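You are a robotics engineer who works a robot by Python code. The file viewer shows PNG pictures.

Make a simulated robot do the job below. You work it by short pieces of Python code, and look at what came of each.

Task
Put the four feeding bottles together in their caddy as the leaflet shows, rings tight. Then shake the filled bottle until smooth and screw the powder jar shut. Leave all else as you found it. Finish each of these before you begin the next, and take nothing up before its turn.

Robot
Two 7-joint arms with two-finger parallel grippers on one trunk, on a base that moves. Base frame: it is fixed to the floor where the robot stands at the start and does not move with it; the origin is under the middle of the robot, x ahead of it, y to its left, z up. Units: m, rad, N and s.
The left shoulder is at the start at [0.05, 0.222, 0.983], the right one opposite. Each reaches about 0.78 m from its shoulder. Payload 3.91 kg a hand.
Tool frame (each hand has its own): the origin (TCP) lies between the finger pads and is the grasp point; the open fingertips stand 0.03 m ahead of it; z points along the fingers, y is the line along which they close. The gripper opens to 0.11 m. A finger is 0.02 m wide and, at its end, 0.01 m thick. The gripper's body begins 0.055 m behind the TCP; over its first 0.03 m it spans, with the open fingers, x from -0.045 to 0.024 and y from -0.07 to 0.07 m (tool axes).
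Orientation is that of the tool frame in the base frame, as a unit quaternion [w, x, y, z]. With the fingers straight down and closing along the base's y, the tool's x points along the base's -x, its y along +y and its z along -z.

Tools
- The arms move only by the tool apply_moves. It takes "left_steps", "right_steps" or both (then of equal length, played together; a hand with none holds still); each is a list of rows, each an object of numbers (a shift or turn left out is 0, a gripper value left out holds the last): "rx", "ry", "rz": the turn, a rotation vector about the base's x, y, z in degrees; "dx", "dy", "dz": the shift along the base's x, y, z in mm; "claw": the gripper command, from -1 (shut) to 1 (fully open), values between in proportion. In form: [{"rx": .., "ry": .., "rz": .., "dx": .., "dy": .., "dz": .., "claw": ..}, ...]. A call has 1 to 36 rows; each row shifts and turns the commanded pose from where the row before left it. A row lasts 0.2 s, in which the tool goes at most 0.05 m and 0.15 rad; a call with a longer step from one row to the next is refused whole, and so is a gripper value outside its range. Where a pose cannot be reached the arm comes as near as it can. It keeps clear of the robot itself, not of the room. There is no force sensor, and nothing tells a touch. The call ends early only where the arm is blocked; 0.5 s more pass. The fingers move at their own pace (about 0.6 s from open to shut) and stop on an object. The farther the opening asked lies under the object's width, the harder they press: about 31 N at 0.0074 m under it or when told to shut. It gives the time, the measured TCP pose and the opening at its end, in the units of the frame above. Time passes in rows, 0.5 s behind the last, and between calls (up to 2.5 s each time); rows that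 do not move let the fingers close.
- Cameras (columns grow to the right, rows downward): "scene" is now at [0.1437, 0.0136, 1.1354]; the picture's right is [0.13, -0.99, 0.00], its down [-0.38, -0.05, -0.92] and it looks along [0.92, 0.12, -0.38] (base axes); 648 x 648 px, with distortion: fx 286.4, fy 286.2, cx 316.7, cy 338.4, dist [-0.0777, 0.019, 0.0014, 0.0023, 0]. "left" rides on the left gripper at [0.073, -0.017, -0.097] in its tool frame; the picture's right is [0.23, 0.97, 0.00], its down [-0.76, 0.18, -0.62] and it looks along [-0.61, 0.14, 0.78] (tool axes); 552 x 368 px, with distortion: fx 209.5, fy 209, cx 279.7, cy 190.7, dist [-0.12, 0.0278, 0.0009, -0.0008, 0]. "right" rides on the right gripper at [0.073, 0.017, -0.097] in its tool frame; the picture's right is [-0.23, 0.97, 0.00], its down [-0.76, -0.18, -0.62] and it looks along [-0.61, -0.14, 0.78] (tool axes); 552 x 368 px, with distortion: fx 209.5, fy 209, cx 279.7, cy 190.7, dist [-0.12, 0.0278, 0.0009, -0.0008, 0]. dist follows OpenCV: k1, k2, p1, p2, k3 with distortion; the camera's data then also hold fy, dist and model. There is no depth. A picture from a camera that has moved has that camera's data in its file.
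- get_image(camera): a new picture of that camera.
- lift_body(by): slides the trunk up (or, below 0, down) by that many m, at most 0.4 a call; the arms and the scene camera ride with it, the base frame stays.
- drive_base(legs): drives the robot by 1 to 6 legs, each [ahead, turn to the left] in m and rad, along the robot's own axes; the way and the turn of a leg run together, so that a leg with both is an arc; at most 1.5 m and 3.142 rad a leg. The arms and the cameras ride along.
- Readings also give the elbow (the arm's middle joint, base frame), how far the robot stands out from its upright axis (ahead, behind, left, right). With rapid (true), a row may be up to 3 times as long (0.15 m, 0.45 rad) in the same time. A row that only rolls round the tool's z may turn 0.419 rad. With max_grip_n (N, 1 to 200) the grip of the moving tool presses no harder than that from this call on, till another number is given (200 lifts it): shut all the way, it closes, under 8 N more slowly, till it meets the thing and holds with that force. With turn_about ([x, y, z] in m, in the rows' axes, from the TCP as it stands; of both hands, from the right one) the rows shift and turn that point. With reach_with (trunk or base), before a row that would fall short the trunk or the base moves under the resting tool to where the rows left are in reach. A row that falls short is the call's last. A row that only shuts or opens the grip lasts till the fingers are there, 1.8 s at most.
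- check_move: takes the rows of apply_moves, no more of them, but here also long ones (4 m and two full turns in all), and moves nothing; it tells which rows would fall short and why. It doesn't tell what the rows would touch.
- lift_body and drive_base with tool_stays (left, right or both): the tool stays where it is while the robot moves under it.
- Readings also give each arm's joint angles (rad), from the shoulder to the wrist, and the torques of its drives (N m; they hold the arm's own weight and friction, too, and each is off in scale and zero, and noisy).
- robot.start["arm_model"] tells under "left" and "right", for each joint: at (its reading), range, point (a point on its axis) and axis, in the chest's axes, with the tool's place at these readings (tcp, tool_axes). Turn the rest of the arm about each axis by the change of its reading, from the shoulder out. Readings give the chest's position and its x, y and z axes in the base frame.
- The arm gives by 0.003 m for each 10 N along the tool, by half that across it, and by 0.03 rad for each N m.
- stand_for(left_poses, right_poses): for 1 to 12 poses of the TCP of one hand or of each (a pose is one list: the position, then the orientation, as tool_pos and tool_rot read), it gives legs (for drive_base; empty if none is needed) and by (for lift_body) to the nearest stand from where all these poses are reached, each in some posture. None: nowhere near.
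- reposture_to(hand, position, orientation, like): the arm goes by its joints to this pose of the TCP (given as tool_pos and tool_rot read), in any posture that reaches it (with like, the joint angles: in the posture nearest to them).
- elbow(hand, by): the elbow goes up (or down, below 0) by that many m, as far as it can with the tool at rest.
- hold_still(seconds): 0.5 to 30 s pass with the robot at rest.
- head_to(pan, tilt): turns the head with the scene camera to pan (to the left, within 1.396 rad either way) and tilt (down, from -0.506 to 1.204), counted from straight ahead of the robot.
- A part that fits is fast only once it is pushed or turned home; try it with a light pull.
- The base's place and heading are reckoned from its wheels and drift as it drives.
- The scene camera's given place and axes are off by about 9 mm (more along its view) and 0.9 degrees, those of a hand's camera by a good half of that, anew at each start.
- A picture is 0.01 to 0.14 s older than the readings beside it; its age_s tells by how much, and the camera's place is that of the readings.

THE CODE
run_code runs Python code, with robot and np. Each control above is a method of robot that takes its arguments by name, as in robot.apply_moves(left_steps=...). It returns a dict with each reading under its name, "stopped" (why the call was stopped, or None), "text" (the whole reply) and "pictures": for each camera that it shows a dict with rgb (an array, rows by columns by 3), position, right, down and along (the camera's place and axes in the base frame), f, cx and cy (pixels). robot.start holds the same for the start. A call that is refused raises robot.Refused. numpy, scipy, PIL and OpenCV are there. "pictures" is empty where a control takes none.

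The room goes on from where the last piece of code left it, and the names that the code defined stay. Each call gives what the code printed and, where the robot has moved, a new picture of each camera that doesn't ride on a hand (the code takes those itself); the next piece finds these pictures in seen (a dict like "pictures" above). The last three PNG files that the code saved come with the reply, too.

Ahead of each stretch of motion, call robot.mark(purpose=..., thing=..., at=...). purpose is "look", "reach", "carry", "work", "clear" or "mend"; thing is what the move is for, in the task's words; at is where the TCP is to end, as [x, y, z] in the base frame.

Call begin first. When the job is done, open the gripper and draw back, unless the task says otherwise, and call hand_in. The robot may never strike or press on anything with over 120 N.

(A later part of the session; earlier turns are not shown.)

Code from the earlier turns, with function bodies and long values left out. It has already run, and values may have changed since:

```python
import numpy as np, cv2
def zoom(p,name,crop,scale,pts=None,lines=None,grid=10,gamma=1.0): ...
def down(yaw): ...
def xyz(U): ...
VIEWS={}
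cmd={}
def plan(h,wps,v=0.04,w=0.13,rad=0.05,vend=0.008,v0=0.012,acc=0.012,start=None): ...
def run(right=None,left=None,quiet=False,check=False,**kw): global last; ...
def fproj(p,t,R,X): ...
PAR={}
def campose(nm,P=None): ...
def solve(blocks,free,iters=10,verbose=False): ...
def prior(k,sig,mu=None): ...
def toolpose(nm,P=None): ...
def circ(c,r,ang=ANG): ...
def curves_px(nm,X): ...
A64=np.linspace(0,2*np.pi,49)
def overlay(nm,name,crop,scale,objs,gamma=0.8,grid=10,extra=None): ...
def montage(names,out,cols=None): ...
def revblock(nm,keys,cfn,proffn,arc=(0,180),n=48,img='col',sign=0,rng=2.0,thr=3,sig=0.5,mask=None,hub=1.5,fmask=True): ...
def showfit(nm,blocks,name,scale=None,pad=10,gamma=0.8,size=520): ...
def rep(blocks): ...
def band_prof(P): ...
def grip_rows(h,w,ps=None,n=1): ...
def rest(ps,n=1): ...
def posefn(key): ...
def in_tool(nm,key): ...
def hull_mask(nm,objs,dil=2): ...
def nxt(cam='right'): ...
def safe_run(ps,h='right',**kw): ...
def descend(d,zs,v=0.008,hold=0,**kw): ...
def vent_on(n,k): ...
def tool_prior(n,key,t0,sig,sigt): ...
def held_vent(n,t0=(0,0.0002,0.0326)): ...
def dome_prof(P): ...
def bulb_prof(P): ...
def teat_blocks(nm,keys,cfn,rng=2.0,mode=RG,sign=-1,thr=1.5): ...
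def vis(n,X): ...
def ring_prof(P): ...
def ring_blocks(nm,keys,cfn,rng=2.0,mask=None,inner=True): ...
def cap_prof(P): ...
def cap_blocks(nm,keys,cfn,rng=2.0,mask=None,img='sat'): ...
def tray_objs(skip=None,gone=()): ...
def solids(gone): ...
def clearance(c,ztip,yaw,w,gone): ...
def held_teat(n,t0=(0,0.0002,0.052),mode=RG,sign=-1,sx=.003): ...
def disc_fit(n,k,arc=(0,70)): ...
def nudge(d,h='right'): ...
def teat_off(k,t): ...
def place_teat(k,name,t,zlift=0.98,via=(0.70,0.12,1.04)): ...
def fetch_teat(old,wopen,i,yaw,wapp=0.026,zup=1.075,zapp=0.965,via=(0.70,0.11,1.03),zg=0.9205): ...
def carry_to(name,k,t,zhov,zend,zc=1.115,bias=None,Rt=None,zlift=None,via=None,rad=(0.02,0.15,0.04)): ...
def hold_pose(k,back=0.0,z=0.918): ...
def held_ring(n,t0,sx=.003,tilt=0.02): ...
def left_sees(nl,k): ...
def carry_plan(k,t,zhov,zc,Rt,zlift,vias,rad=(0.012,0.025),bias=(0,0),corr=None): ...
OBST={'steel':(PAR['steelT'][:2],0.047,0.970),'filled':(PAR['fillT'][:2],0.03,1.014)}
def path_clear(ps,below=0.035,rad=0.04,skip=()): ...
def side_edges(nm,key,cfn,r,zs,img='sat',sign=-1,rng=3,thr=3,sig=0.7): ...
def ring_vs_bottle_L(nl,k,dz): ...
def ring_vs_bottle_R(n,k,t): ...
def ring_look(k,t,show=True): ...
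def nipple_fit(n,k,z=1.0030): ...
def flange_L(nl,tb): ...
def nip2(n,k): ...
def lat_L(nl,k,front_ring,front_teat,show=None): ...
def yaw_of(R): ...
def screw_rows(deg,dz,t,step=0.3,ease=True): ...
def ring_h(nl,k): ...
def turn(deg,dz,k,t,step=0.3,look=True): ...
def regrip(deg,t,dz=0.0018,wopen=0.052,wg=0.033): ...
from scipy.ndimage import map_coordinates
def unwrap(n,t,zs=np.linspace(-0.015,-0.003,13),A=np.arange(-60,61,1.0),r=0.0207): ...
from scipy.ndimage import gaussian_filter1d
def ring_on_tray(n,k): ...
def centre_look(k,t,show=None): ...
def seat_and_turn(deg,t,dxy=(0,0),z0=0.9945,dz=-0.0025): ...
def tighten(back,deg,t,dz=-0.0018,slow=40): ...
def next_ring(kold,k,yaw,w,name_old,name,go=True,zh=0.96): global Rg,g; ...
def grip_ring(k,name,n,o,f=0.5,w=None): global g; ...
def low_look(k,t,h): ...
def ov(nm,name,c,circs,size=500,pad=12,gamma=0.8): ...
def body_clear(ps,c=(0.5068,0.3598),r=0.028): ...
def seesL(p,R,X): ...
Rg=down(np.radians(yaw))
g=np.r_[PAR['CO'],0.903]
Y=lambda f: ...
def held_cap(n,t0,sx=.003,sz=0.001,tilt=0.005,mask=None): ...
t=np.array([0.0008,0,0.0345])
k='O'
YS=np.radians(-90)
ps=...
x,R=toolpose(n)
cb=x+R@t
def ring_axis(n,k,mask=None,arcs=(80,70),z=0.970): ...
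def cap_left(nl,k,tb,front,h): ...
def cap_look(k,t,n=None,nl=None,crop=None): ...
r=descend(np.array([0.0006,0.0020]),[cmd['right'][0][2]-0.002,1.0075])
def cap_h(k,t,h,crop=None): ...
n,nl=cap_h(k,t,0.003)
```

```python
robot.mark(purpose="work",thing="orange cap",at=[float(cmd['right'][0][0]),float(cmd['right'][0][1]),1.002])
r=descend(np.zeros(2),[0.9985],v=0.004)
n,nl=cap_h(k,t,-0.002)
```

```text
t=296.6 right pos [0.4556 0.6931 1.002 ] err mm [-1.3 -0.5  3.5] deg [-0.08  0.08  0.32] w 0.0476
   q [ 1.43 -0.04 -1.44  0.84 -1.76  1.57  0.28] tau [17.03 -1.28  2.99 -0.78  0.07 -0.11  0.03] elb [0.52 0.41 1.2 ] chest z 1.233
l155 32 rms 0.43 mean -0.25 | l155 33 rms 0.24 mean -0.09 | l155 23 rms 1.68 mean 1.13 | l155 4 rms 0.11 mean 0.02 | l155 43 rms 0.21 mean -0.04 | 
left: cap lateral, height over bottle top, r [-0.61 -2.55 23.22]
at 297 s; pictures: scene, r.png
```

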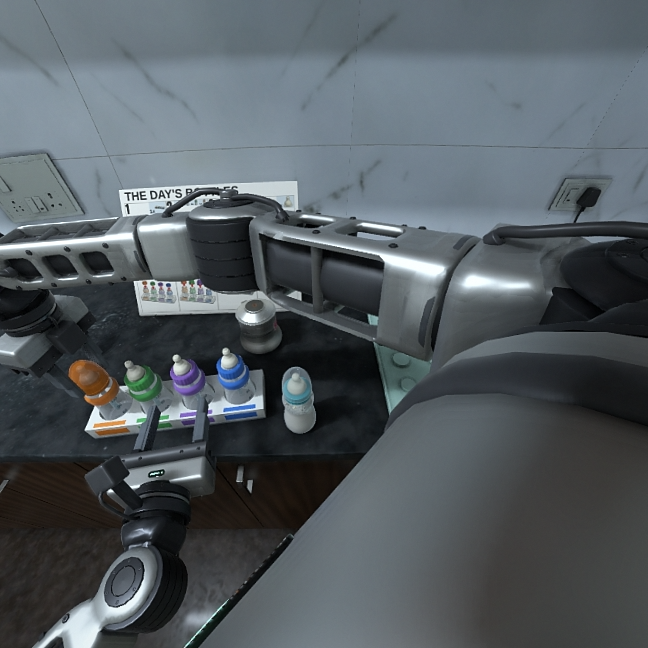

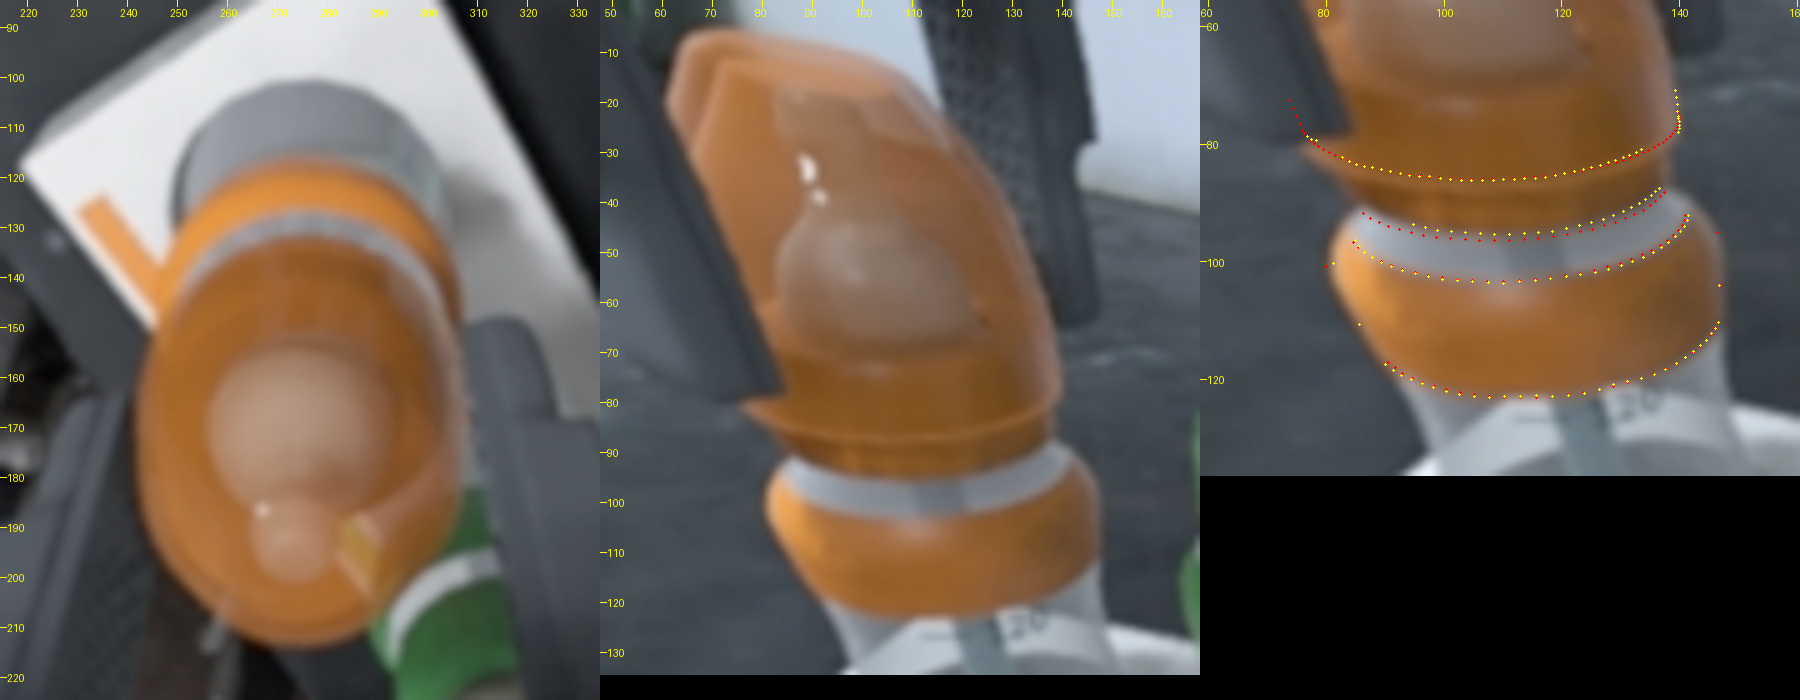

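```python
cF=np.r_[0.5068,0.3598,0.970]
for i,nm in enumerate(['l133','r12']):
    U=curves_px(nm,circ(cF,0.03,A64)[0]);lo=np.maximum(U.min(0)-25,0).astype(int);hi=(U.max(0)+25).astype(int)
    overlay(nm,f'a{i}.png',(lo[0],lo[1],hi[0],hi[1]),6,[(cF,[(0.0206,-0.012),(0.0236,-0.0036),(0.0206,0.005)])],gamma=0.9,grid=20)
    zoom(VIEWS[nm],f'b{i}.png',(lo[0],lo[1],hi[0],hi[1]),6,grid=20)
montage(['a0.png','b0.png','a1.png','b1.png'],'r.png',2)
```

```text
at 297 s; pictures: r.png
```

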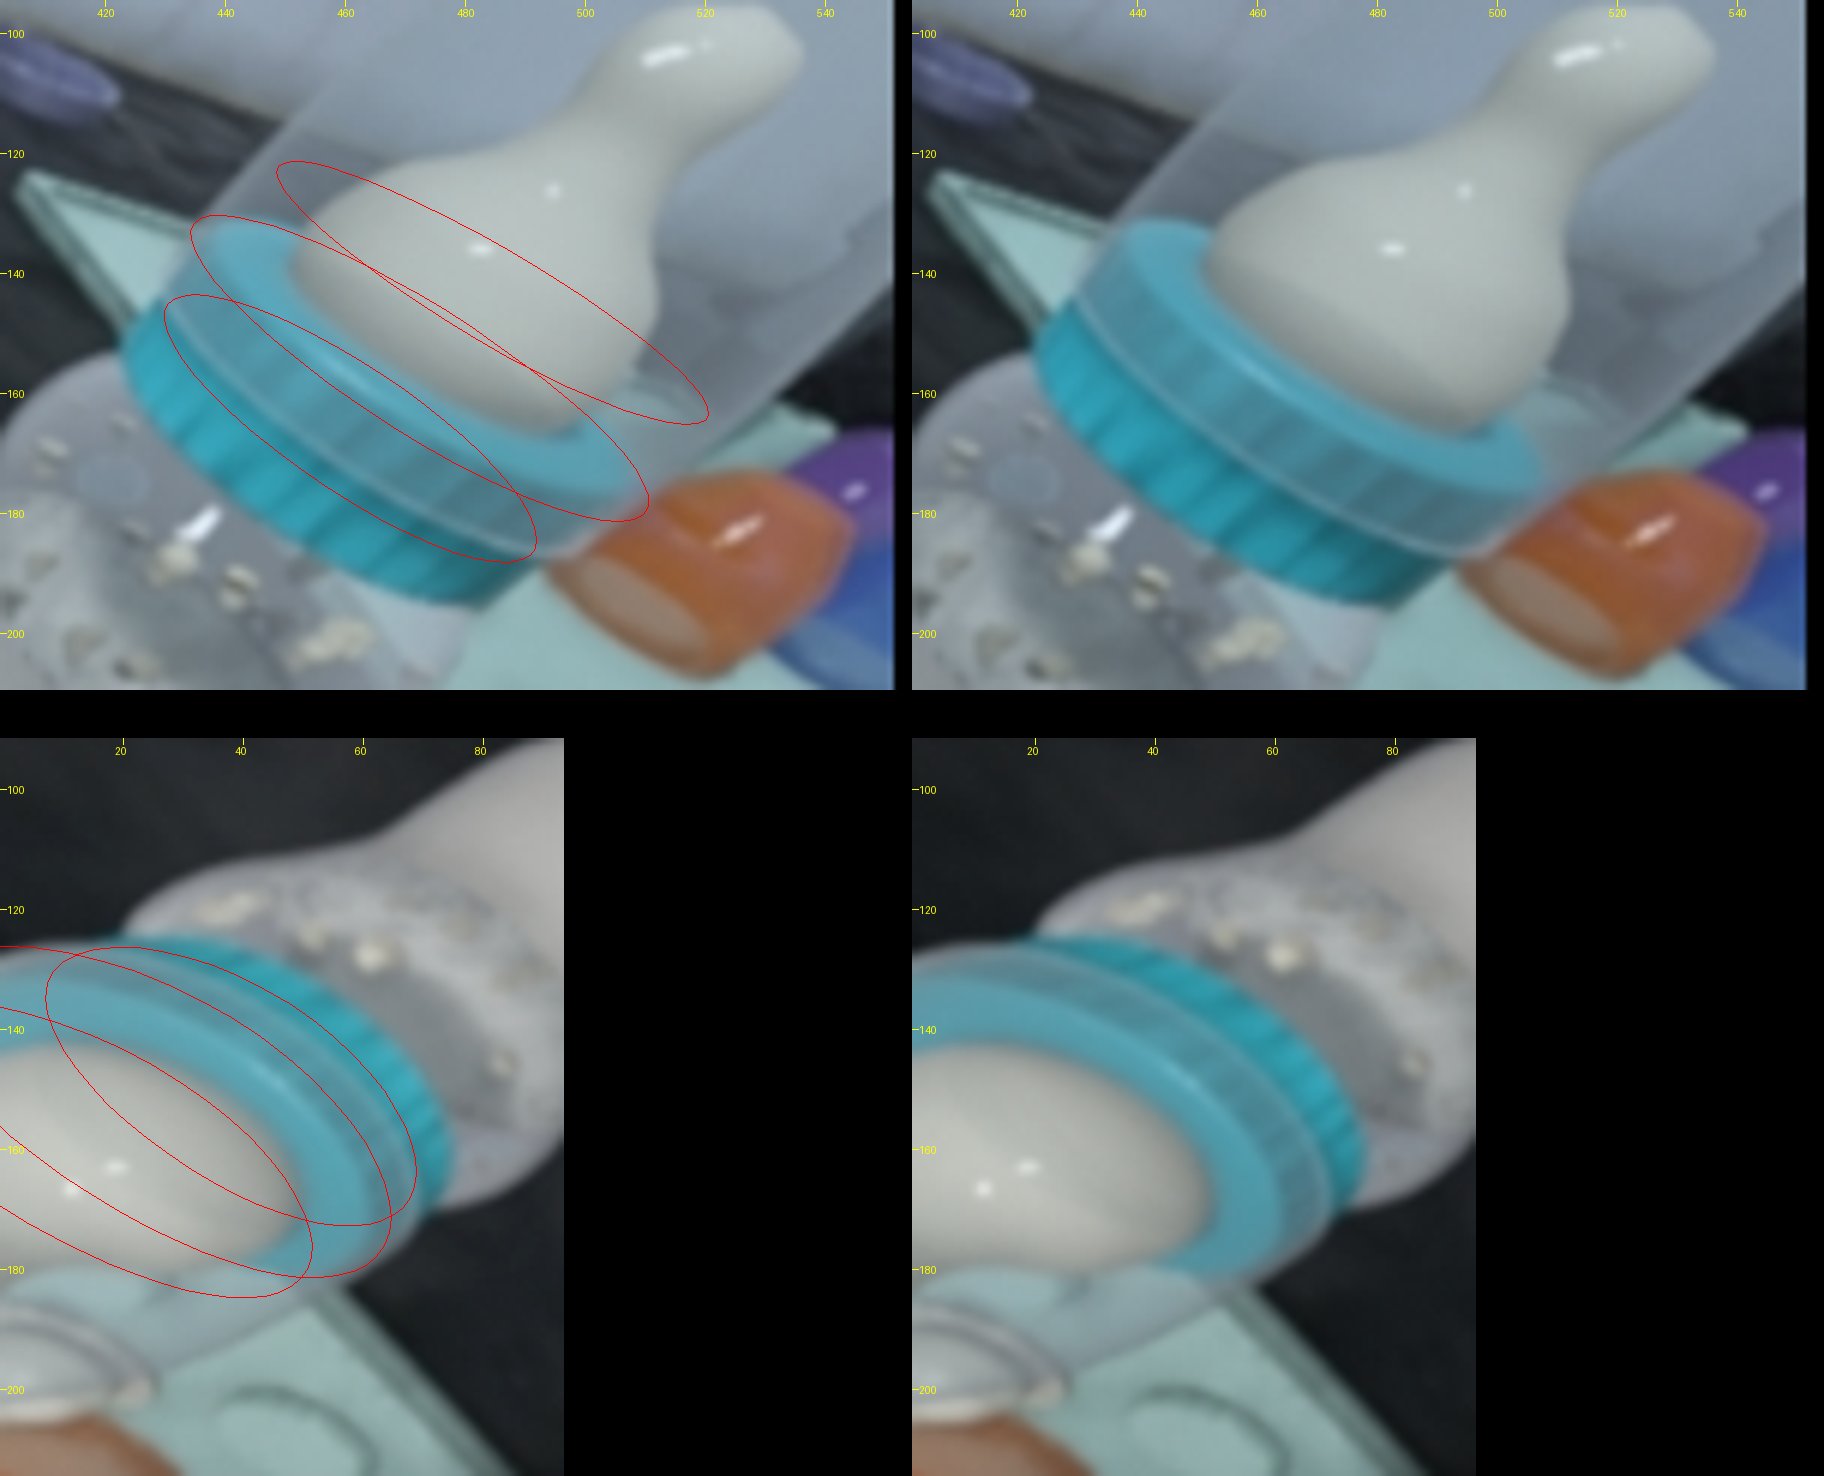

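```python
nl0=nl;tl0,_=ring_axis(nl0,k)
r=descend(np.zeros(2),[1.0068],v=0.006)
n,nl=cap_h(k,t,-0.002)
def band_shift(nl0,nl,k):
    a,B=ring_axis(nl0,k);u0=fproj(VIEWS[nl0],*campose(nl0),a[None])[0]
    PAR['tb']=a.copy();c0=a.copy();keep=PAR['B'+k].copy();PAR['B'+k]=a[:2];b,B=ring_axis(nl,k,z=0.973);PAR['B'+k]=keep;u1=fproj(VIEWS[nl],*campose(nl),b[None])[0]
    print('band moved in the left picture by px',(u1-u0).round(2));return u1-u0
band_shift(nl0,nl,k)
```

```text
t=297.4 right pos [0.4558 0.693  1.0032] err mm [-1.1 -0.6 -3.6] deg [-0.08  0.08  0.32] w 0.0476
   q [ 1.44 -0.04 -1.44  0.85 -1.76  1.58  0.28] tau [23.52 -0.58  5.71 -0.31 -0.03  0.17  0.1 ] elb [0.52 0.41 1.2 ] chest z 1.2343
l157 32 rms 0.13 mean 0.06 | l157 33 rms 0.27 mean -0.07 | l157 3 rms 2.06 mean 1.39 | l157 4 rms 0.36 mean -0.24 | l157 55 rms 0.13 mean 0.02 | 
left: cap lateral, height over bottle top, r [ 0.04 -2.43 23.97]
band moved in the left picture by px [-1.66 -3.34]
at 297 s; pictures: scene, r.png
```

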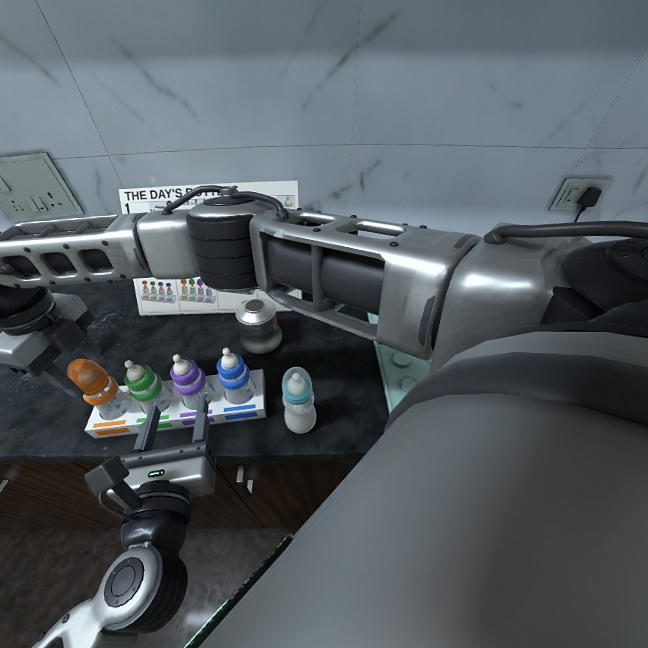

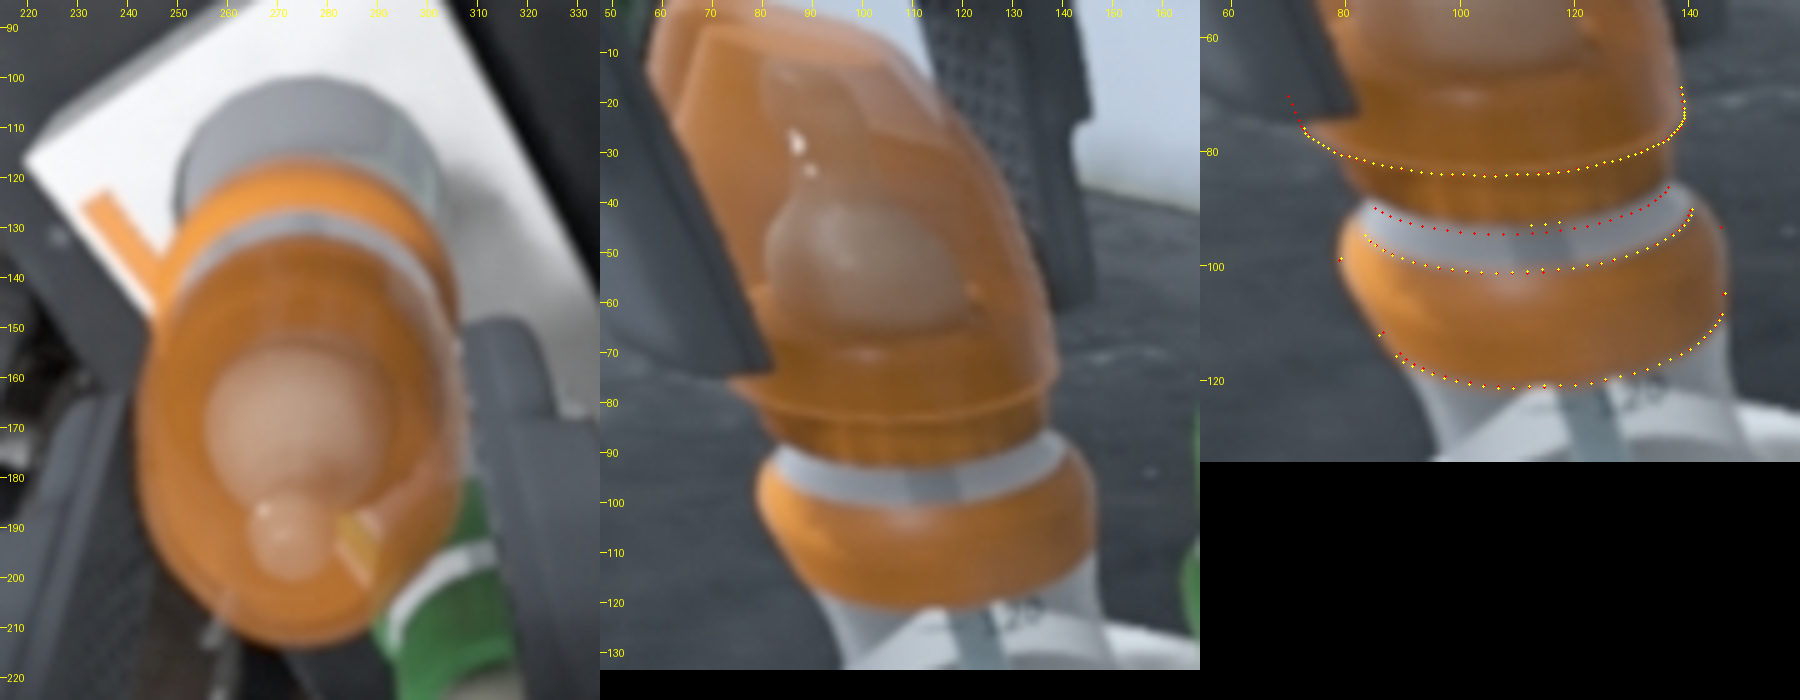

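```python
def rim_gap(nl,k,half=12):
    """pixel rows of cap rim, ring bottom, band top along the bottle's axis line"""
    tl,_=ring_axis(nl,k);C=campose(nl)[0];u=C-tl;u[2]=0;u/=np.linalg.norm(u);a0=np.arctan2(u[1],u[0])
    zs=np.arange(-0.022,0.008,0.0002);g=VIEWS[nl]['rgb'].astype(float);out=[]
    for a in np.radians(np.linspace(-half,half,7)):
        X=tl+0.0206*np.array([np.cos(a0+a),np.sin(a0+a),0])+np.outer(zs,[0,0,1]);uv=fproj(VIEWS[nl],*campose(nl),X)
        out.append([map_coordinates(g[...,c],[uv[:,1],uv[:,0]],order=3,mode='nearest') for c in range(3)])
    o=np.mean(out,0);sat=o.max(0)-o.min(0);lum=o.mean(0);ds=gaussian_filter1d(sat,2,order=1)
    m=(zs>-0.015)&(zs<-0.008);zr=zs[m][ds[m].argmax()]
    hp_=gaussian_filter1d(lum,2)-gaussian_filter1d(lum,10);m=(zs>zr+0.003)&(zs<zr+0.012);zc=zs[m][hp_[m].argmax()]
    print(nl,'ring bottom',round(zr*1000,1),'cap rim',round(zc*1000,1),'visible ring',round((zc-zr)*1000,1));return zc-zr
for q in['l153','l155','l157']: rim_gap(q,k)
r=descend(np.zeros(2),[0.9925],v=0.006)
n,nl=cap_h(k,t,-0.002);rim_gap(nl,k)
```

```text
l153 ring bottom -11.2 cap rim -0.8 visible ring 10.4
l155 ring bottom -11.2 cap rim -4.6 visible ring 6.6
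l157 ring bottom -10.8 cap rim -3.0 visible ring 7.8
t=298.2 right pos [0.4558 0.6941 1.0023] err mm [-1.1  0.5  9.8] deg [ 0.24 -0.08  0.32] w 0.0476
   q [ 1.43 -0.05 -1.45  0.84 -1.76  1.57  0.28] tau [ 8.95 -1.62  0.03 -1.17 -0.03 -0.42  0.03] elb [0.52 0.41 1.19] chest z 1.2328
l159 32 rms 0.59 mean -0.37 | l159 32 rms 0.33 mean -0.09 | l159 28 rms 1.25 mean 0.85 | l159 4 rms 0.33 mean -0.22 | l159 56 rms 0.13 mean 0.01 | 
left: cap lateral, height over bottle top, r [ 0.12 -3.52 23.58]
l159 ring bottom -11.6 cap rim -3.8 visible ring 7.8
at 298 s; pictures: scene, r.png
```

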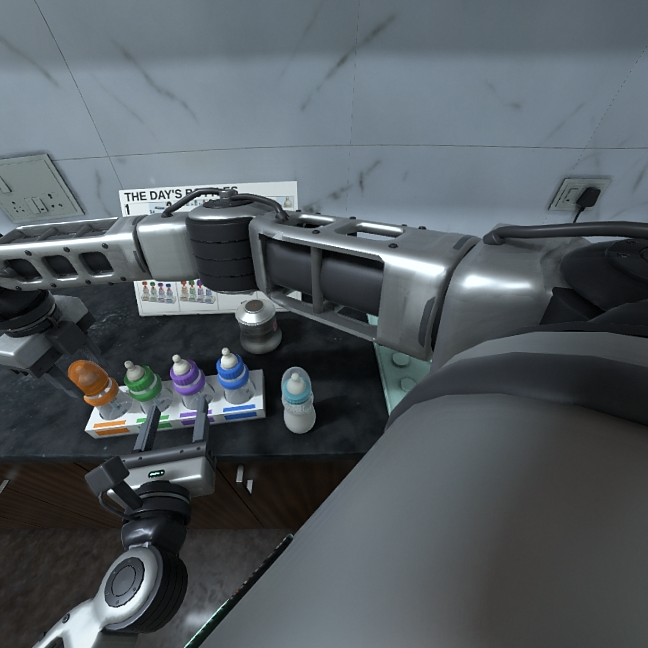

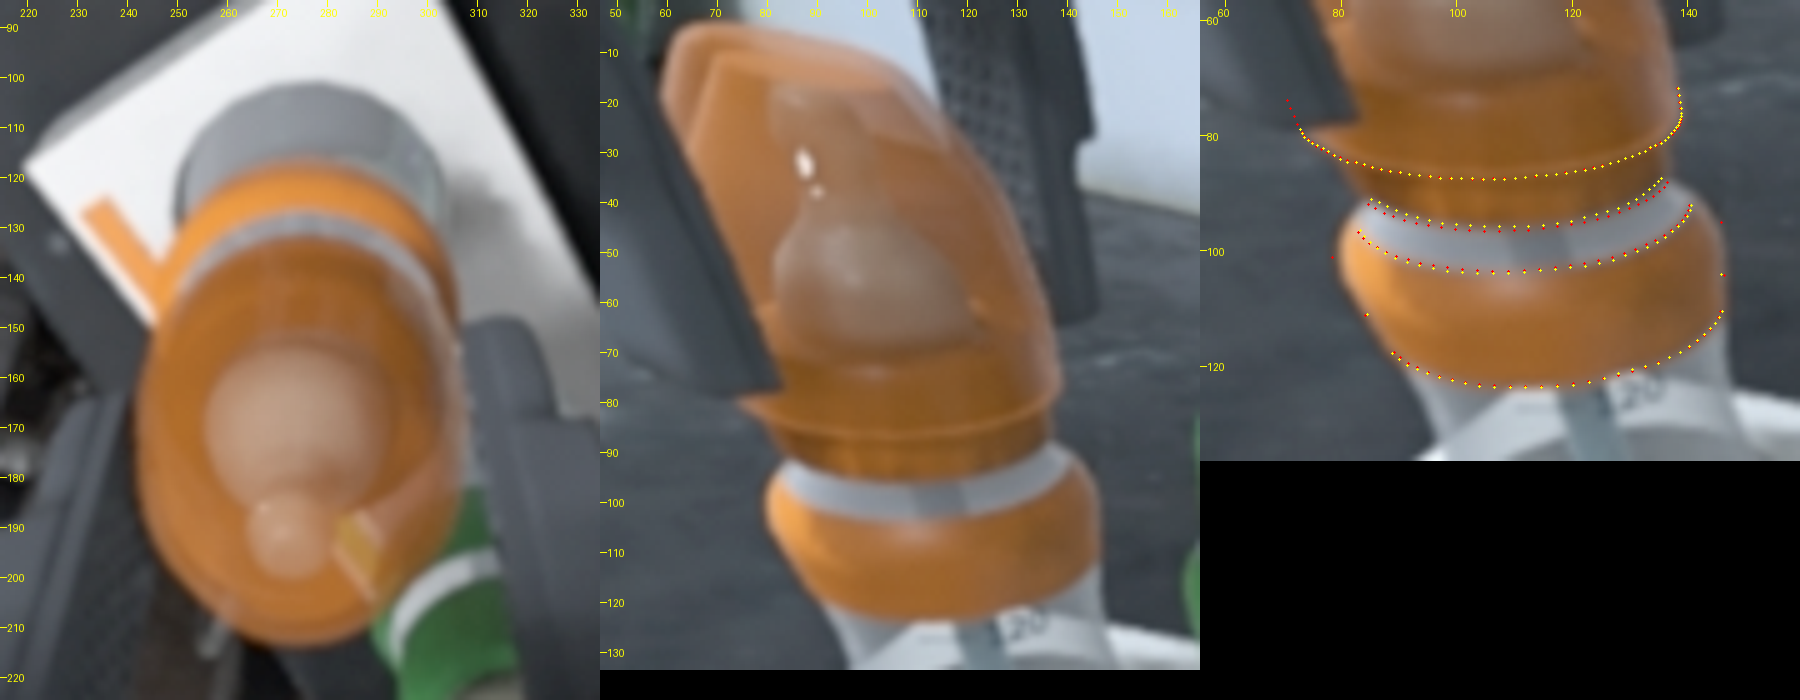

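```python
def next_cap(kold,k,yaw,name_old,name,w=0.060,zrel=1.002,via=(0.715,0.08,0.992)):
    global Rg,g
    Rg=down(np.radians(yaw));g=np.r_[PAR['C'+k],0.903];c=cmd['right'][0];R0=cmd['right'][1]
    y0=np.degrees(yaw_of(R0));y0=y0-360 if y0>90 else y0
    p0=[[np.r_[c[:2],zrel],R0,cmd['right'][2]],[np.r_[c[:2],zrel],R0,0.060]];Y=lambda f:down(np.radians(y0+(yaw-y0)*f))
    pp=plan('right',[(np.r_[c[:2],1.078],None,0.060),(xyz([0.69,0.27,1.075]),Y(0.45),w),(xyz(via),Y(0.8),w),(np.r_[g[:2],0.972],Rg,w),(g,Rg,w)],v=0.045,rad=[0.022,0.15,0.1,0.02],start=p0[-1],vend=0.005)
    pp=rest(pp,1);print(len(pp),path_clear(pp[:-5],below=0.03,skip=['B'+kold]+['C'+j for j in DONE]))
    r=run(right=p0+pp,check=True);assert 'every row' in r['text']
    robot.mark(purpose="clear",thing=name_old+" cap",at=[float(c[0]),float(c[1]),1.078])
    r=run(right=p0,quiet=True)
    robot.mark(purpose="reach",thing=name+" cap",at=[float(v) for v in g])
    r=run(right=pp+grip_rows('right',0.037,pp))
    n=nxt();nl=nxt('left');rim_gap(nl,kold)
    t,Bk=held_cap(n,[0,0,0.0345]);showfit(n,Bk,'a.png',size=600);zoom(VIEWS[nl],'b.png',(40,0,460,240),2.5);montage(['a.png','b.png'],'r.png');return t
DONE=['O'];OBST['BO']=(OBST['BO'][0],0.024,1.014)
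t=next_cap('O','G',-113,'orange','green');k='G'
```

```text
26 {'BG': 15, 'CG': 24, 'CP': 24, 'CB': 24, 'BB': 27}
28 rows: every row is in reach
t=304.8 right pos [ 0.7235 -0.0432  0.9008] err mm [ 0.8 -0.3 -2.2] deg [-0.22  0.13 -0.  ] w 0.0475
   q [ 1.27  2.18 -1.98  1.7  -1.46  0.9  -0.75] tau [-0.47  3.24  6.02 -1.56 -0.07  0.15  0.12] elb [ 0.51 -0.12  1.27] chest z 1.2291
l161 ring bottom -11.4 cap rim -3.8 visible ring 7.6
r160 [ 0.7246 -0.0421  0.8697  0.0032 -0.0002] (array([0.0014, 0.0006, 0.0309]), array([-0.0076,  0.0016, -1.    ]))
r160 24 rms 0.40 mean -0.23 |
at 305 s; pictures: scene
```

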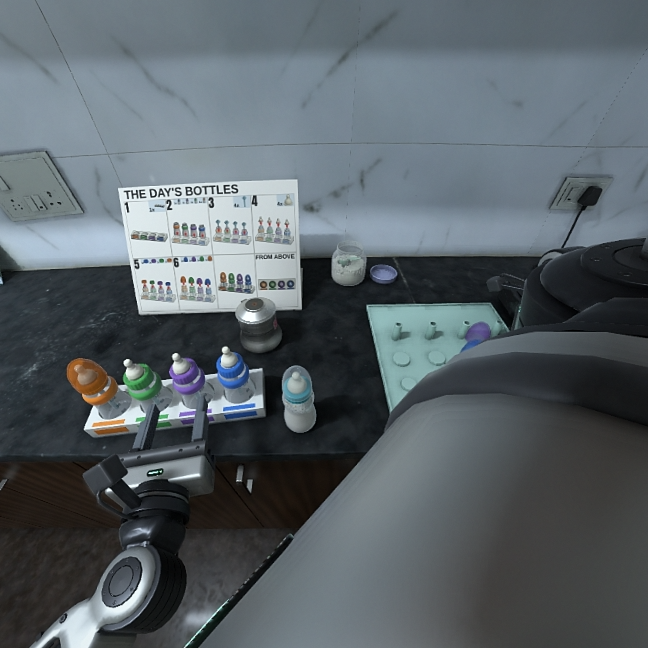

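```python
n='r160'
def held_cap(n,t0,sx=.003,sz=0.001,tilt=0.005,mask=None,img='col'):
    x,R=toolpose(n);PAR['o']=np.r_[x+R@np.array(t0),0,0]
    for it in range(4):
        Bk=[revblock(n,['o'],posefn('o'),cap_prof,arc=(0,180),n=72,img=img,sign=0 if img=='col' else -1,rng=3.0 if it<2 else 1.5,thr=3,mask=mask)]
        solve(Bk+[tool_prior(n,'o',t0,[sx,.001,sz],tilt)],['o'],3)
    print(n,PAR['o'],in_tool(n,'o'));rep(Bk);return in_tool(n,'o')[0],Bk
t1,Bk=held_cap('r148',[0,0,0.0345])
t,Bk=held_cap(n,[0,0,0.033]);showfit(n,Bk,'a.png',size=600);zoom(VIEWS['l161'],'b.png',(40,0,460,240),2.5)
```

```text
r148 [ 0.6934  0.1077  0.8719  0.002  -0.0016] (array([0.003 , 0.0006, 0.0311]), array([-0.0055,  0.0002, -1.    ]))
r148 57 rms 0.29 mean -0.08 | 
r160 [ 0.7246 -0.0413  0.8716  0.0001 -0.0044] (array([0.0022, 0.0003, 0.0291]), array([-0.0064, -0.0035, -1.    ]))
r160 50 rms 0.17 mean -0.02 |
at 305 s; pictures: a.png, b.png
```

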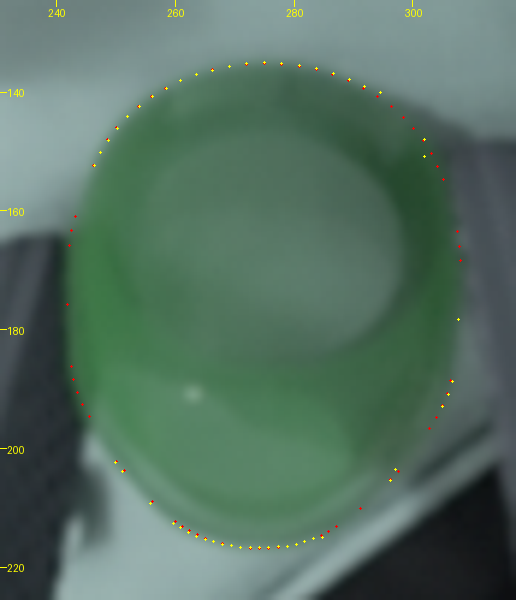

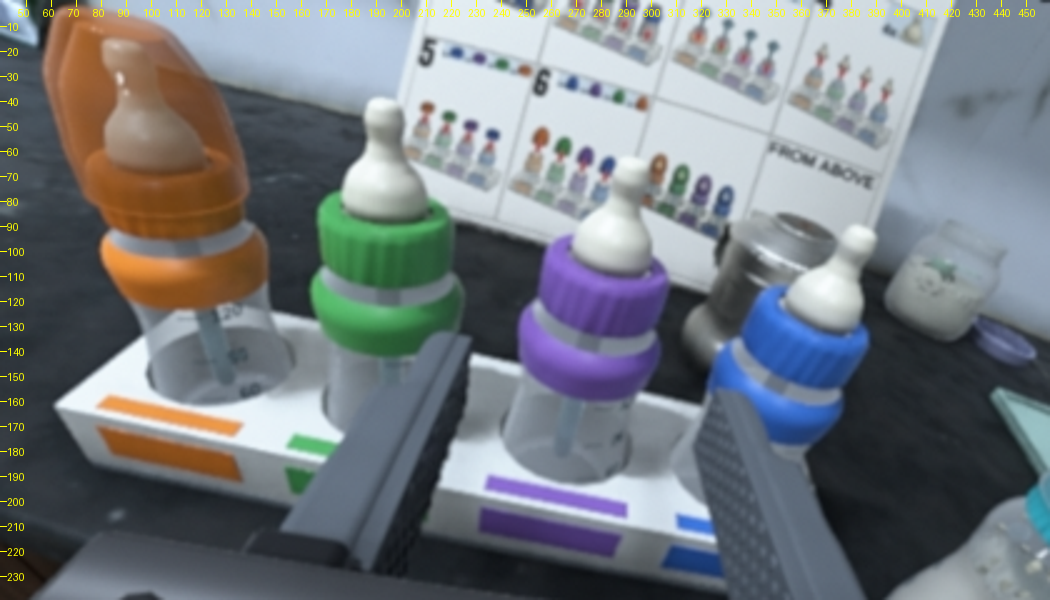

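```python
for q in['r156','r158']:
    x,R=toolpose(q);keep=PAR['BO'].copy();PAR['BO']=(x+R@np.array([0.0008,0,0]))[:2]
    tb,B1=ring_axis(q,'O',mask=hull_mask(q,[(x+R@np.array([0.0008,0,0.0345]),cap_prof(PAR))],1),z=x[2]-0.0315);PAR['BO']=keep;rep(B1);print(q,'bottle top in tool',R.T@(tb-x))
    held_cap(q,[0.003,0,0.031])
```

```text
r156 28 rms 0.45 mean -0.30 | r156 31 rms 0.27 mean 0.10 | r156 11 rms 0.55 mean 0.37 | 
r156 bottle top in tool [ 0.0014 -0.0002  0.0315]
r156 [ 0.457   0.6976  0.9739 -0.     -0.0035] (array([0.004 , 0.001 , 0.0296]), array([-0.0025, -0.0041, -1.    ]))
r156 53 rms 0.26 mean -0.02 | 
r158 27 rms 0.55 mean -0.37 | r158 30 rms 0.24 mean 0.15 | r158 11 rms 0.50 mean 0.34 | 
r158 bottle top in tool [ 0.0012 -0.0001  0.0315]
r158 [ 0.457   0.6985  0.9726 -0.0004 -0.0037] (array([0.0039, 0.0009, 0.0297]), array([ 0.0039, -0.0015, -1.    ]))
r158 53 rms 0.28 mean -0.01 |
at 305 s; pictures: none, as the robot has not moved
```

```python
def carry_cap(k,name,t,bias,yaw=-95,via=(0.71,0.10,0.975)):
    ps=carry_plan(k,t,0.9815+t[2],1.082,down(np.radians(yaw)),0.968,[via],corr=(0.68,0.27,1.078),bias=np.array(bias),rad=(0.012,0.022))
    print(len(ps),path_clear(ps[3:],skip=['B'+k]+['C'+j for j in DONE+[k]]))
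    r=run(right=ps,check=True);assert 'every row' in r['text']
    robot.mark(purpose="carry",thing=name+" cap",at=[float(ps[-1][0][0]),float(ps[-1][0][1]),float(0.9675+t[2])])
    r=safe_run(ps);return cap_look(k,t)
t=np.array([0.0004,0,0.033]);k='G'
e,n,nl=carry_cap(k,'green',t,(0.0002,0.0016))
```

```text
23 {'CP': -10, 'CB': -10, 'BO': 12, 'Q4': 13, 'BP': 14}
23 rows: every row is in reach
t=309.9 right pos [0.4802 0.6188 1.013 ] err mm [ 0.4 -0.4 -1.5] deg [0.01 0.32 0.22] w 0.0464
   q [ 1.42  0.28 -1.43  1.37 -1.73  1.63  0.56] tau [21.64 -0.24  7.25 -0.4  -0.11  0.1   0.09] elb [0.6  0.35 1.18] chest z 1.2288
r162 31 rms 0.90 mean -0.61 | r162 32 rms 0.31 mean 0.21 | r162 27 rms 0.32 mean 0.21 | 
right: cap->ring [ -0.58   1.1  -10.19] in tool [ 1.05 -0.62 10.19]
l163 30 rms 0.23 mean -0.15 | l163 23 rms 0.66 mean -0.37 | l163 28 rms 1.51 mean 1.02 | l163 4 rms 0.33 mean 0.22 | l163 33 rms 0.29 mean 0.03 | 
left: cap lateral, height, r [-0.64 11.02 24.61] right cam says lateral -1.21
>>> to go [-0.49  0.76]
at 310 s; pictures: scene, r.png
```

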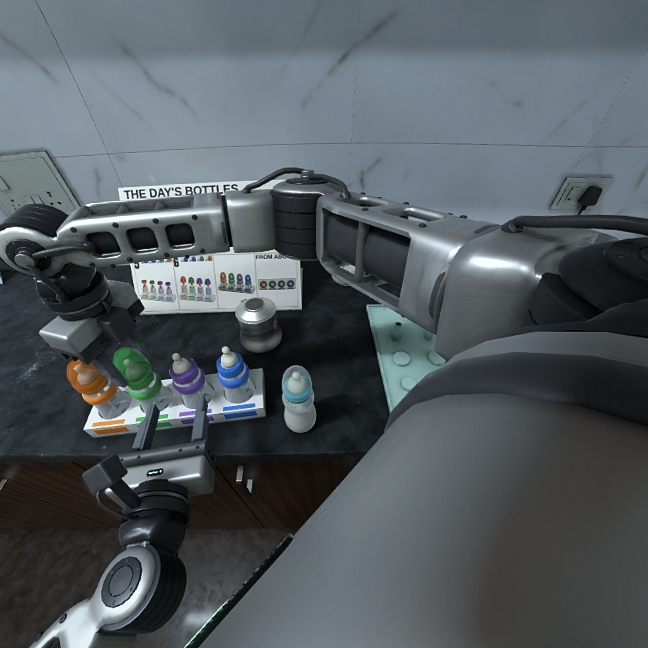

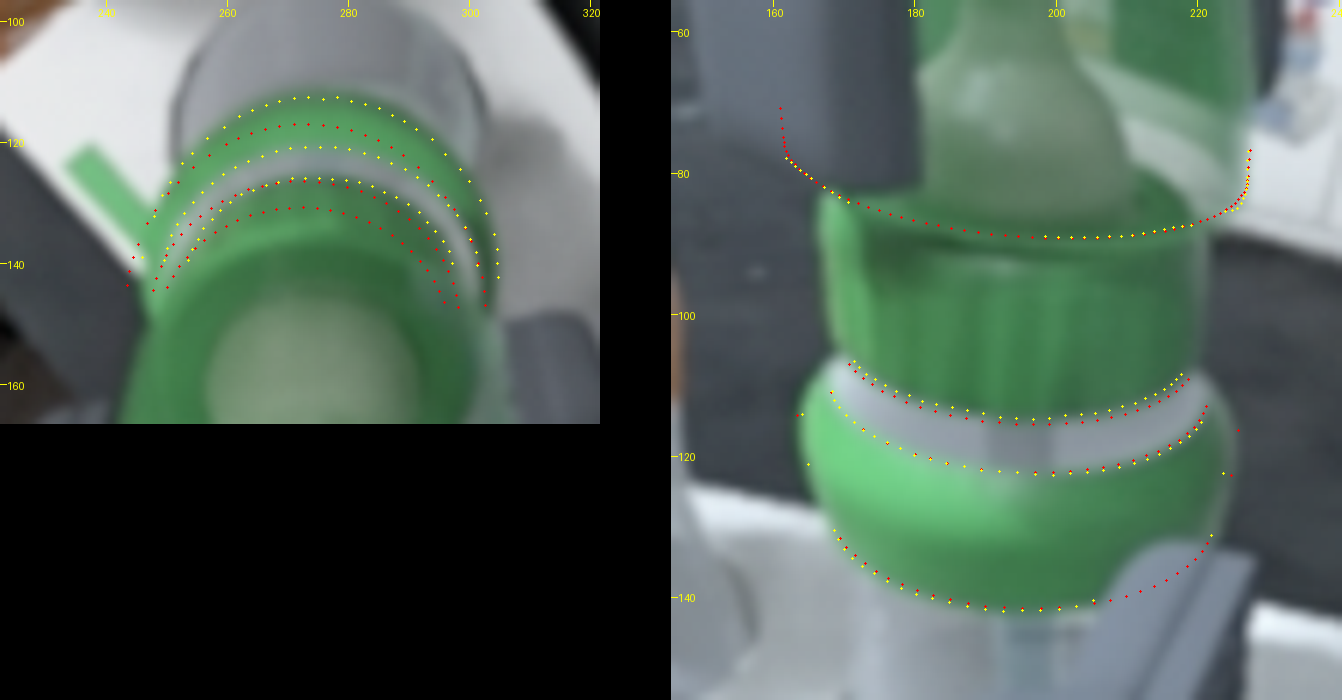

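```python
t2,Bk=held_cap(n,[0.002,0,0.029])
zoom(VIEWS['r160'],'a.png',(225,115,325,230),6);zoom(VIEWS[n],'b.png',(225,115,325,230),6);montage(['a.png','b.png'],'r.png')
ps=carry_plan
```

```text
r162 [0.4804 0.6202 0.9836 0.0027 0.0059] (array([ 0.0012, -0.    ,  0.0294]), array([-0.0028,  0.0008, -1.    ]))
r162 52 rms 0.45 mean 0.06 |
at 310 s; pictures: r.png
```

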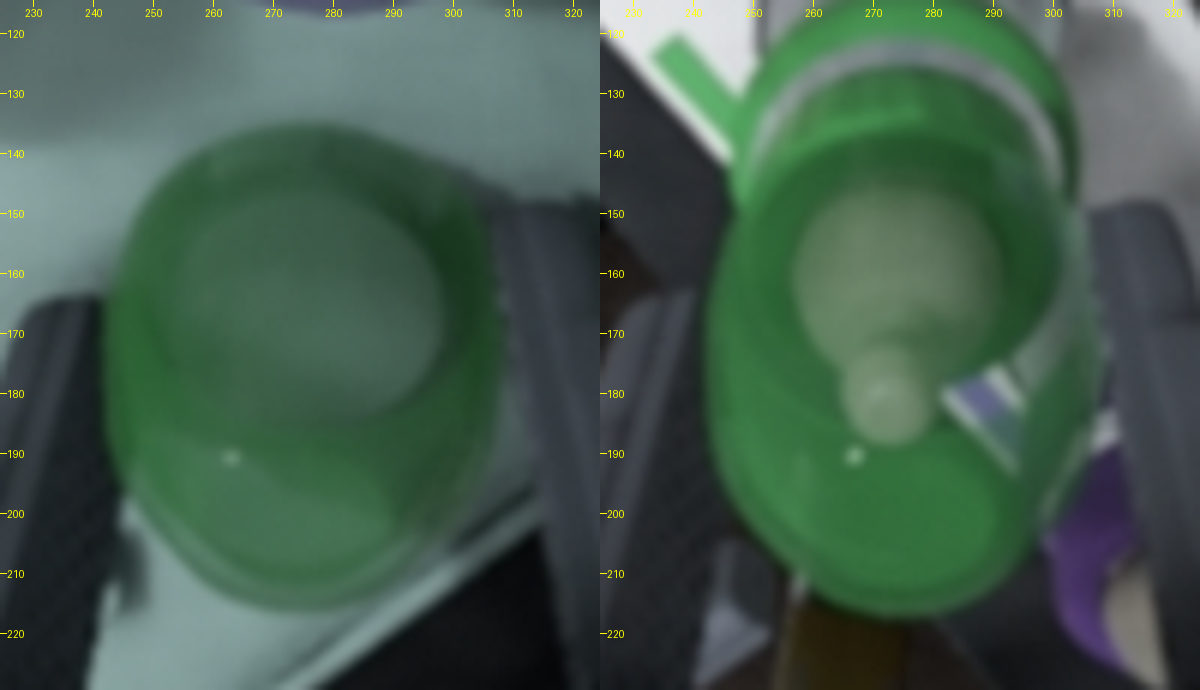

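```python
def push_cap(k,name,t,e,press=0.008):
    zh=0.9675+t[2];c=cmd['right'][0]+np.r_[e,0];R0,w=cmd['right'][1:]
    ps=[[np.r_[c[:2],z],R0,w] for z in[c[2]-0.001,c[2]-0.004,zh+0.006,zh+0.002,zh-0.002,zh-press+0.002,zh-press]]
    robot.mark(purpose="work",thing=name+" cap",at=[float(c[0]),float(c[1]),float(zh)])
    r=run(right=ps);n,nl=cap_h(k,t,-0.003);gap=rim_gap(nl,k);return n,nl,gap
def pull_cap(k,t,nl0):
    r=descend(np.zeros(2),[0.9675+t[2]+0.0042],v=0.007);n=nxt();nl=nxt('left');rim_gap(nl,k);band_shift(nl0,nl,k)
    u=fproj(VIEWS[nl],*campose(nl),np.array([np.r_[PAR['B'+k],0.975]]))[0].astype(int);cr=(u[0]-55,max(u[1]-70,0),u[0]+55,u[1]+70)
    zoom(VIEWS[nl0],'a.png',cr,5,gamma=0.8);zoom(VIEWS[nl],'b.png',cr,5,gamma=0.8);montage(['a.png','b.png'],'p.png');return n,nl
n,nl0,gap=push_cap(k,'green',t,np.array([-0.0005,0.0010]))
if gap<0.0088: n,nl=pull_cap(k,t,nl0)
```

```text
t=311.5 right pos [0.4785 0.6194 0.9975] err mm [-0.8 -0.8  5. ] deg [-0.08 -0.08  0.22] w 0.0464
   q [ 1.4   0.26 -1.45  1.34 -1.75  1.61  0.55] tau [11.36 -1.08  1.47 -1.02 -0.04 -0.44  0.05] elb [0.59 0.36 1.18] chest z 1.2289
l165 30 rms 0.32 mean -0.20 | l165 24 rms 0.40 mean -0.08 | l165 18 rms 1.89 mean 1.28 | l165 4 rms 0.35 mean -0.24 | l165 43 rms 0.09 mean -0.01 | 
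left: cap lateral, height over bottle top, r [-0.25 -4.25 23.82]
l165 ring bottom -11.0 cap rim -5.0 visible ring 6.0
t=312.4 right pos [0.4784 0.6207 1.0024] err mm [-0.9  0.5 -2.3] deg [-0.39  0.26  0.22] w 0.0464
   q [ 1.4   0.27 -1.44  1.35 -1.74  1.62  0.56] tau [22.45 -1.05  7.53 -0.53 -0.02  0.2   0.08] elb [0.59 0.36 1.18] chest z 1.2289
l167 ring bottom -10.6 cap rim -3.4 visible ring 7.2
band moved in the left picture by px [ 0.44 -2.57]
at 312 s; pictures: scene, r.png, p.png
```

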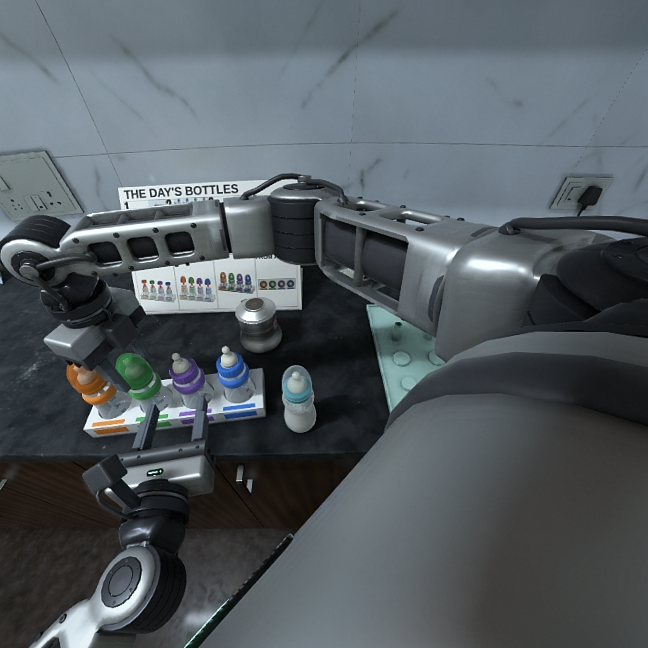

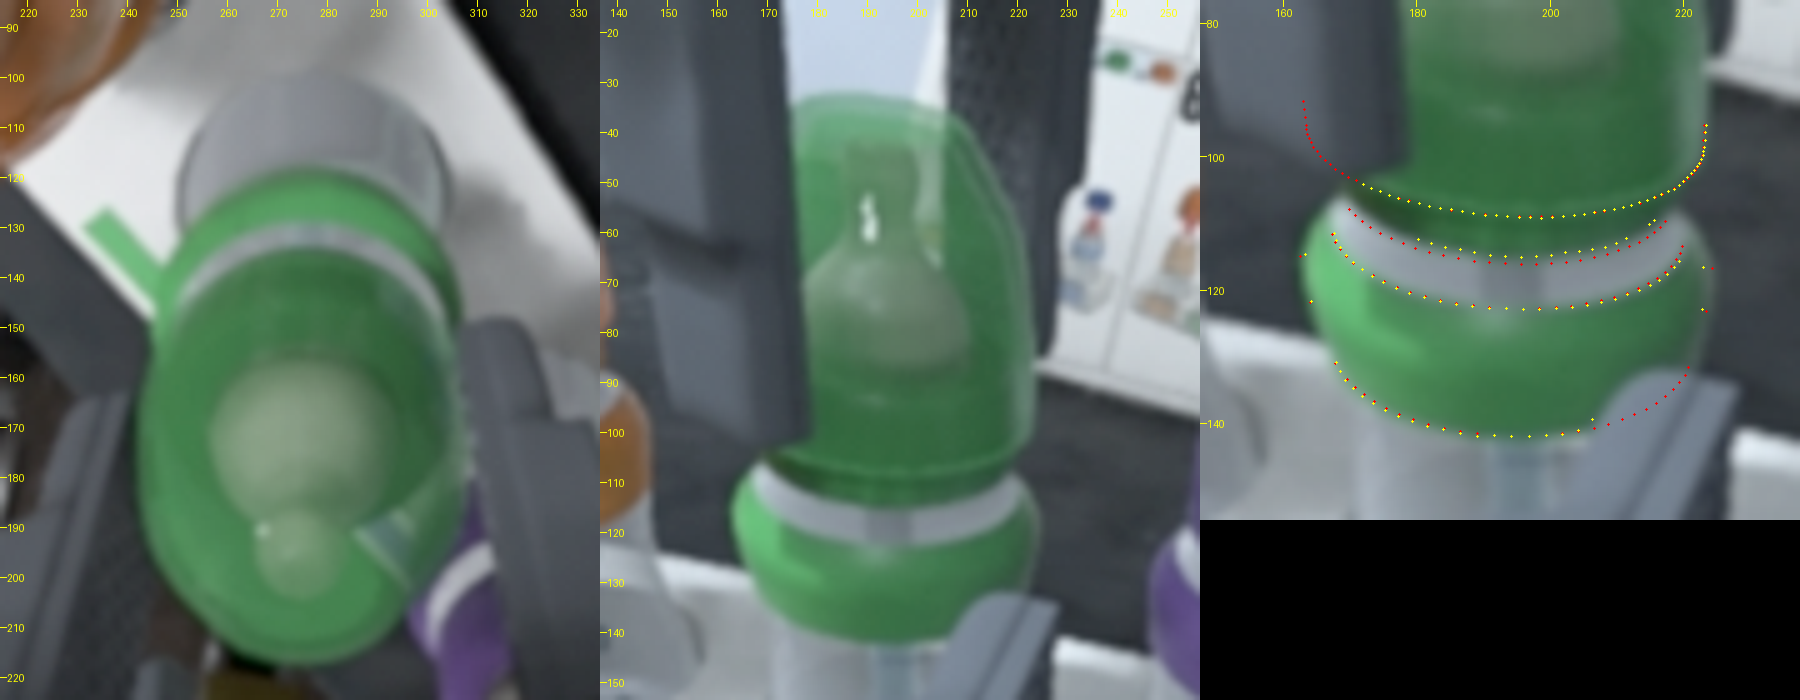

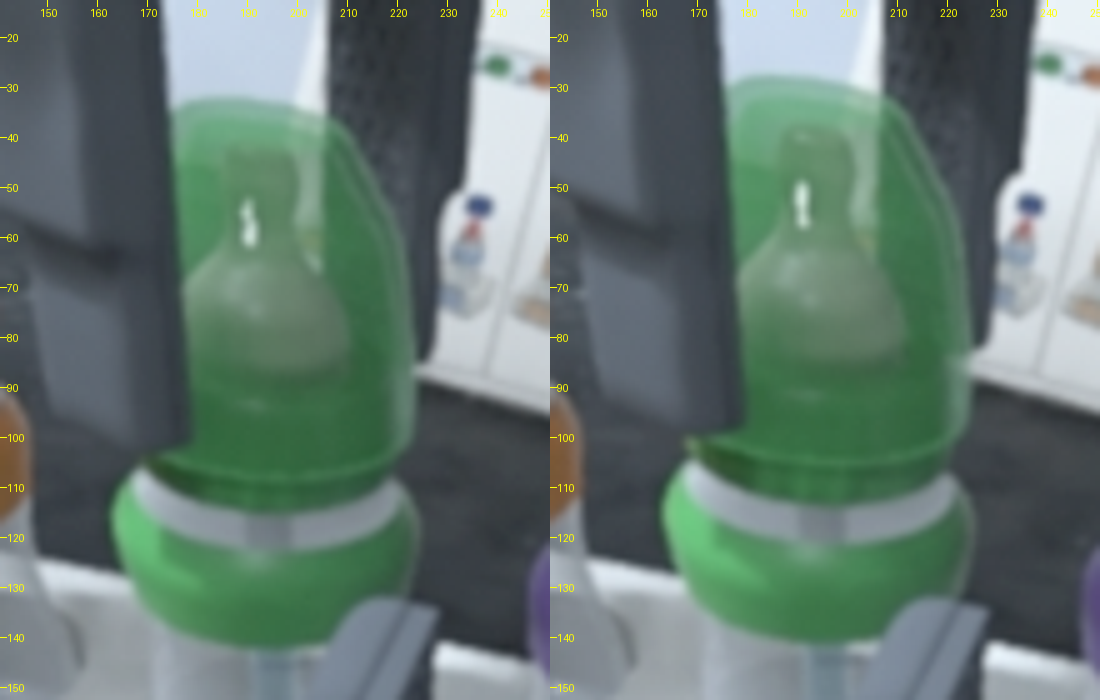

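```python
r=descend(np.zeros(2),[0.9675+t[2]-0.006],v=0.007);n=nxt();nl=nxt('left');rim_gap(nl,k)
cr=(140,20,250,150)
for i,q in enumerate([nl0,'l167',nl]): zoom(VIEWS[q],f'a{i}.png',cr,5.5,gamma=0.8)
montage(['a0.png','a1.png','a2.png'],'p.png')
cr=(230,105,320,225)
for i,q in enumerate(['r164','r166',n]): zoom(VIEWS[q],f'a{i}.png',cr,6,gamma=0.8)
montage(['a0.png','a1.png','a2.png'],'r.png')
```

```text
t=313.0 right pos [0.4787 0.6206 0.9993] err mm [-0.6  0.4  4.8] deg [-0.24  0.09  0.22] w 0.0464
   q [ 1.4   0.26 -1.45  1.35 -1.75  1.61  0.56] tau [14.01 -1.09  2.82 -0.97 -0.29 -0.24  0.05] elb [0.59 0.36 1.18] chest z 1.2295
l169 ring bottom -11.2 cap rim -3.6 visible ring 7.6
at 313 s; pictures: scene, p.png, r.png
```

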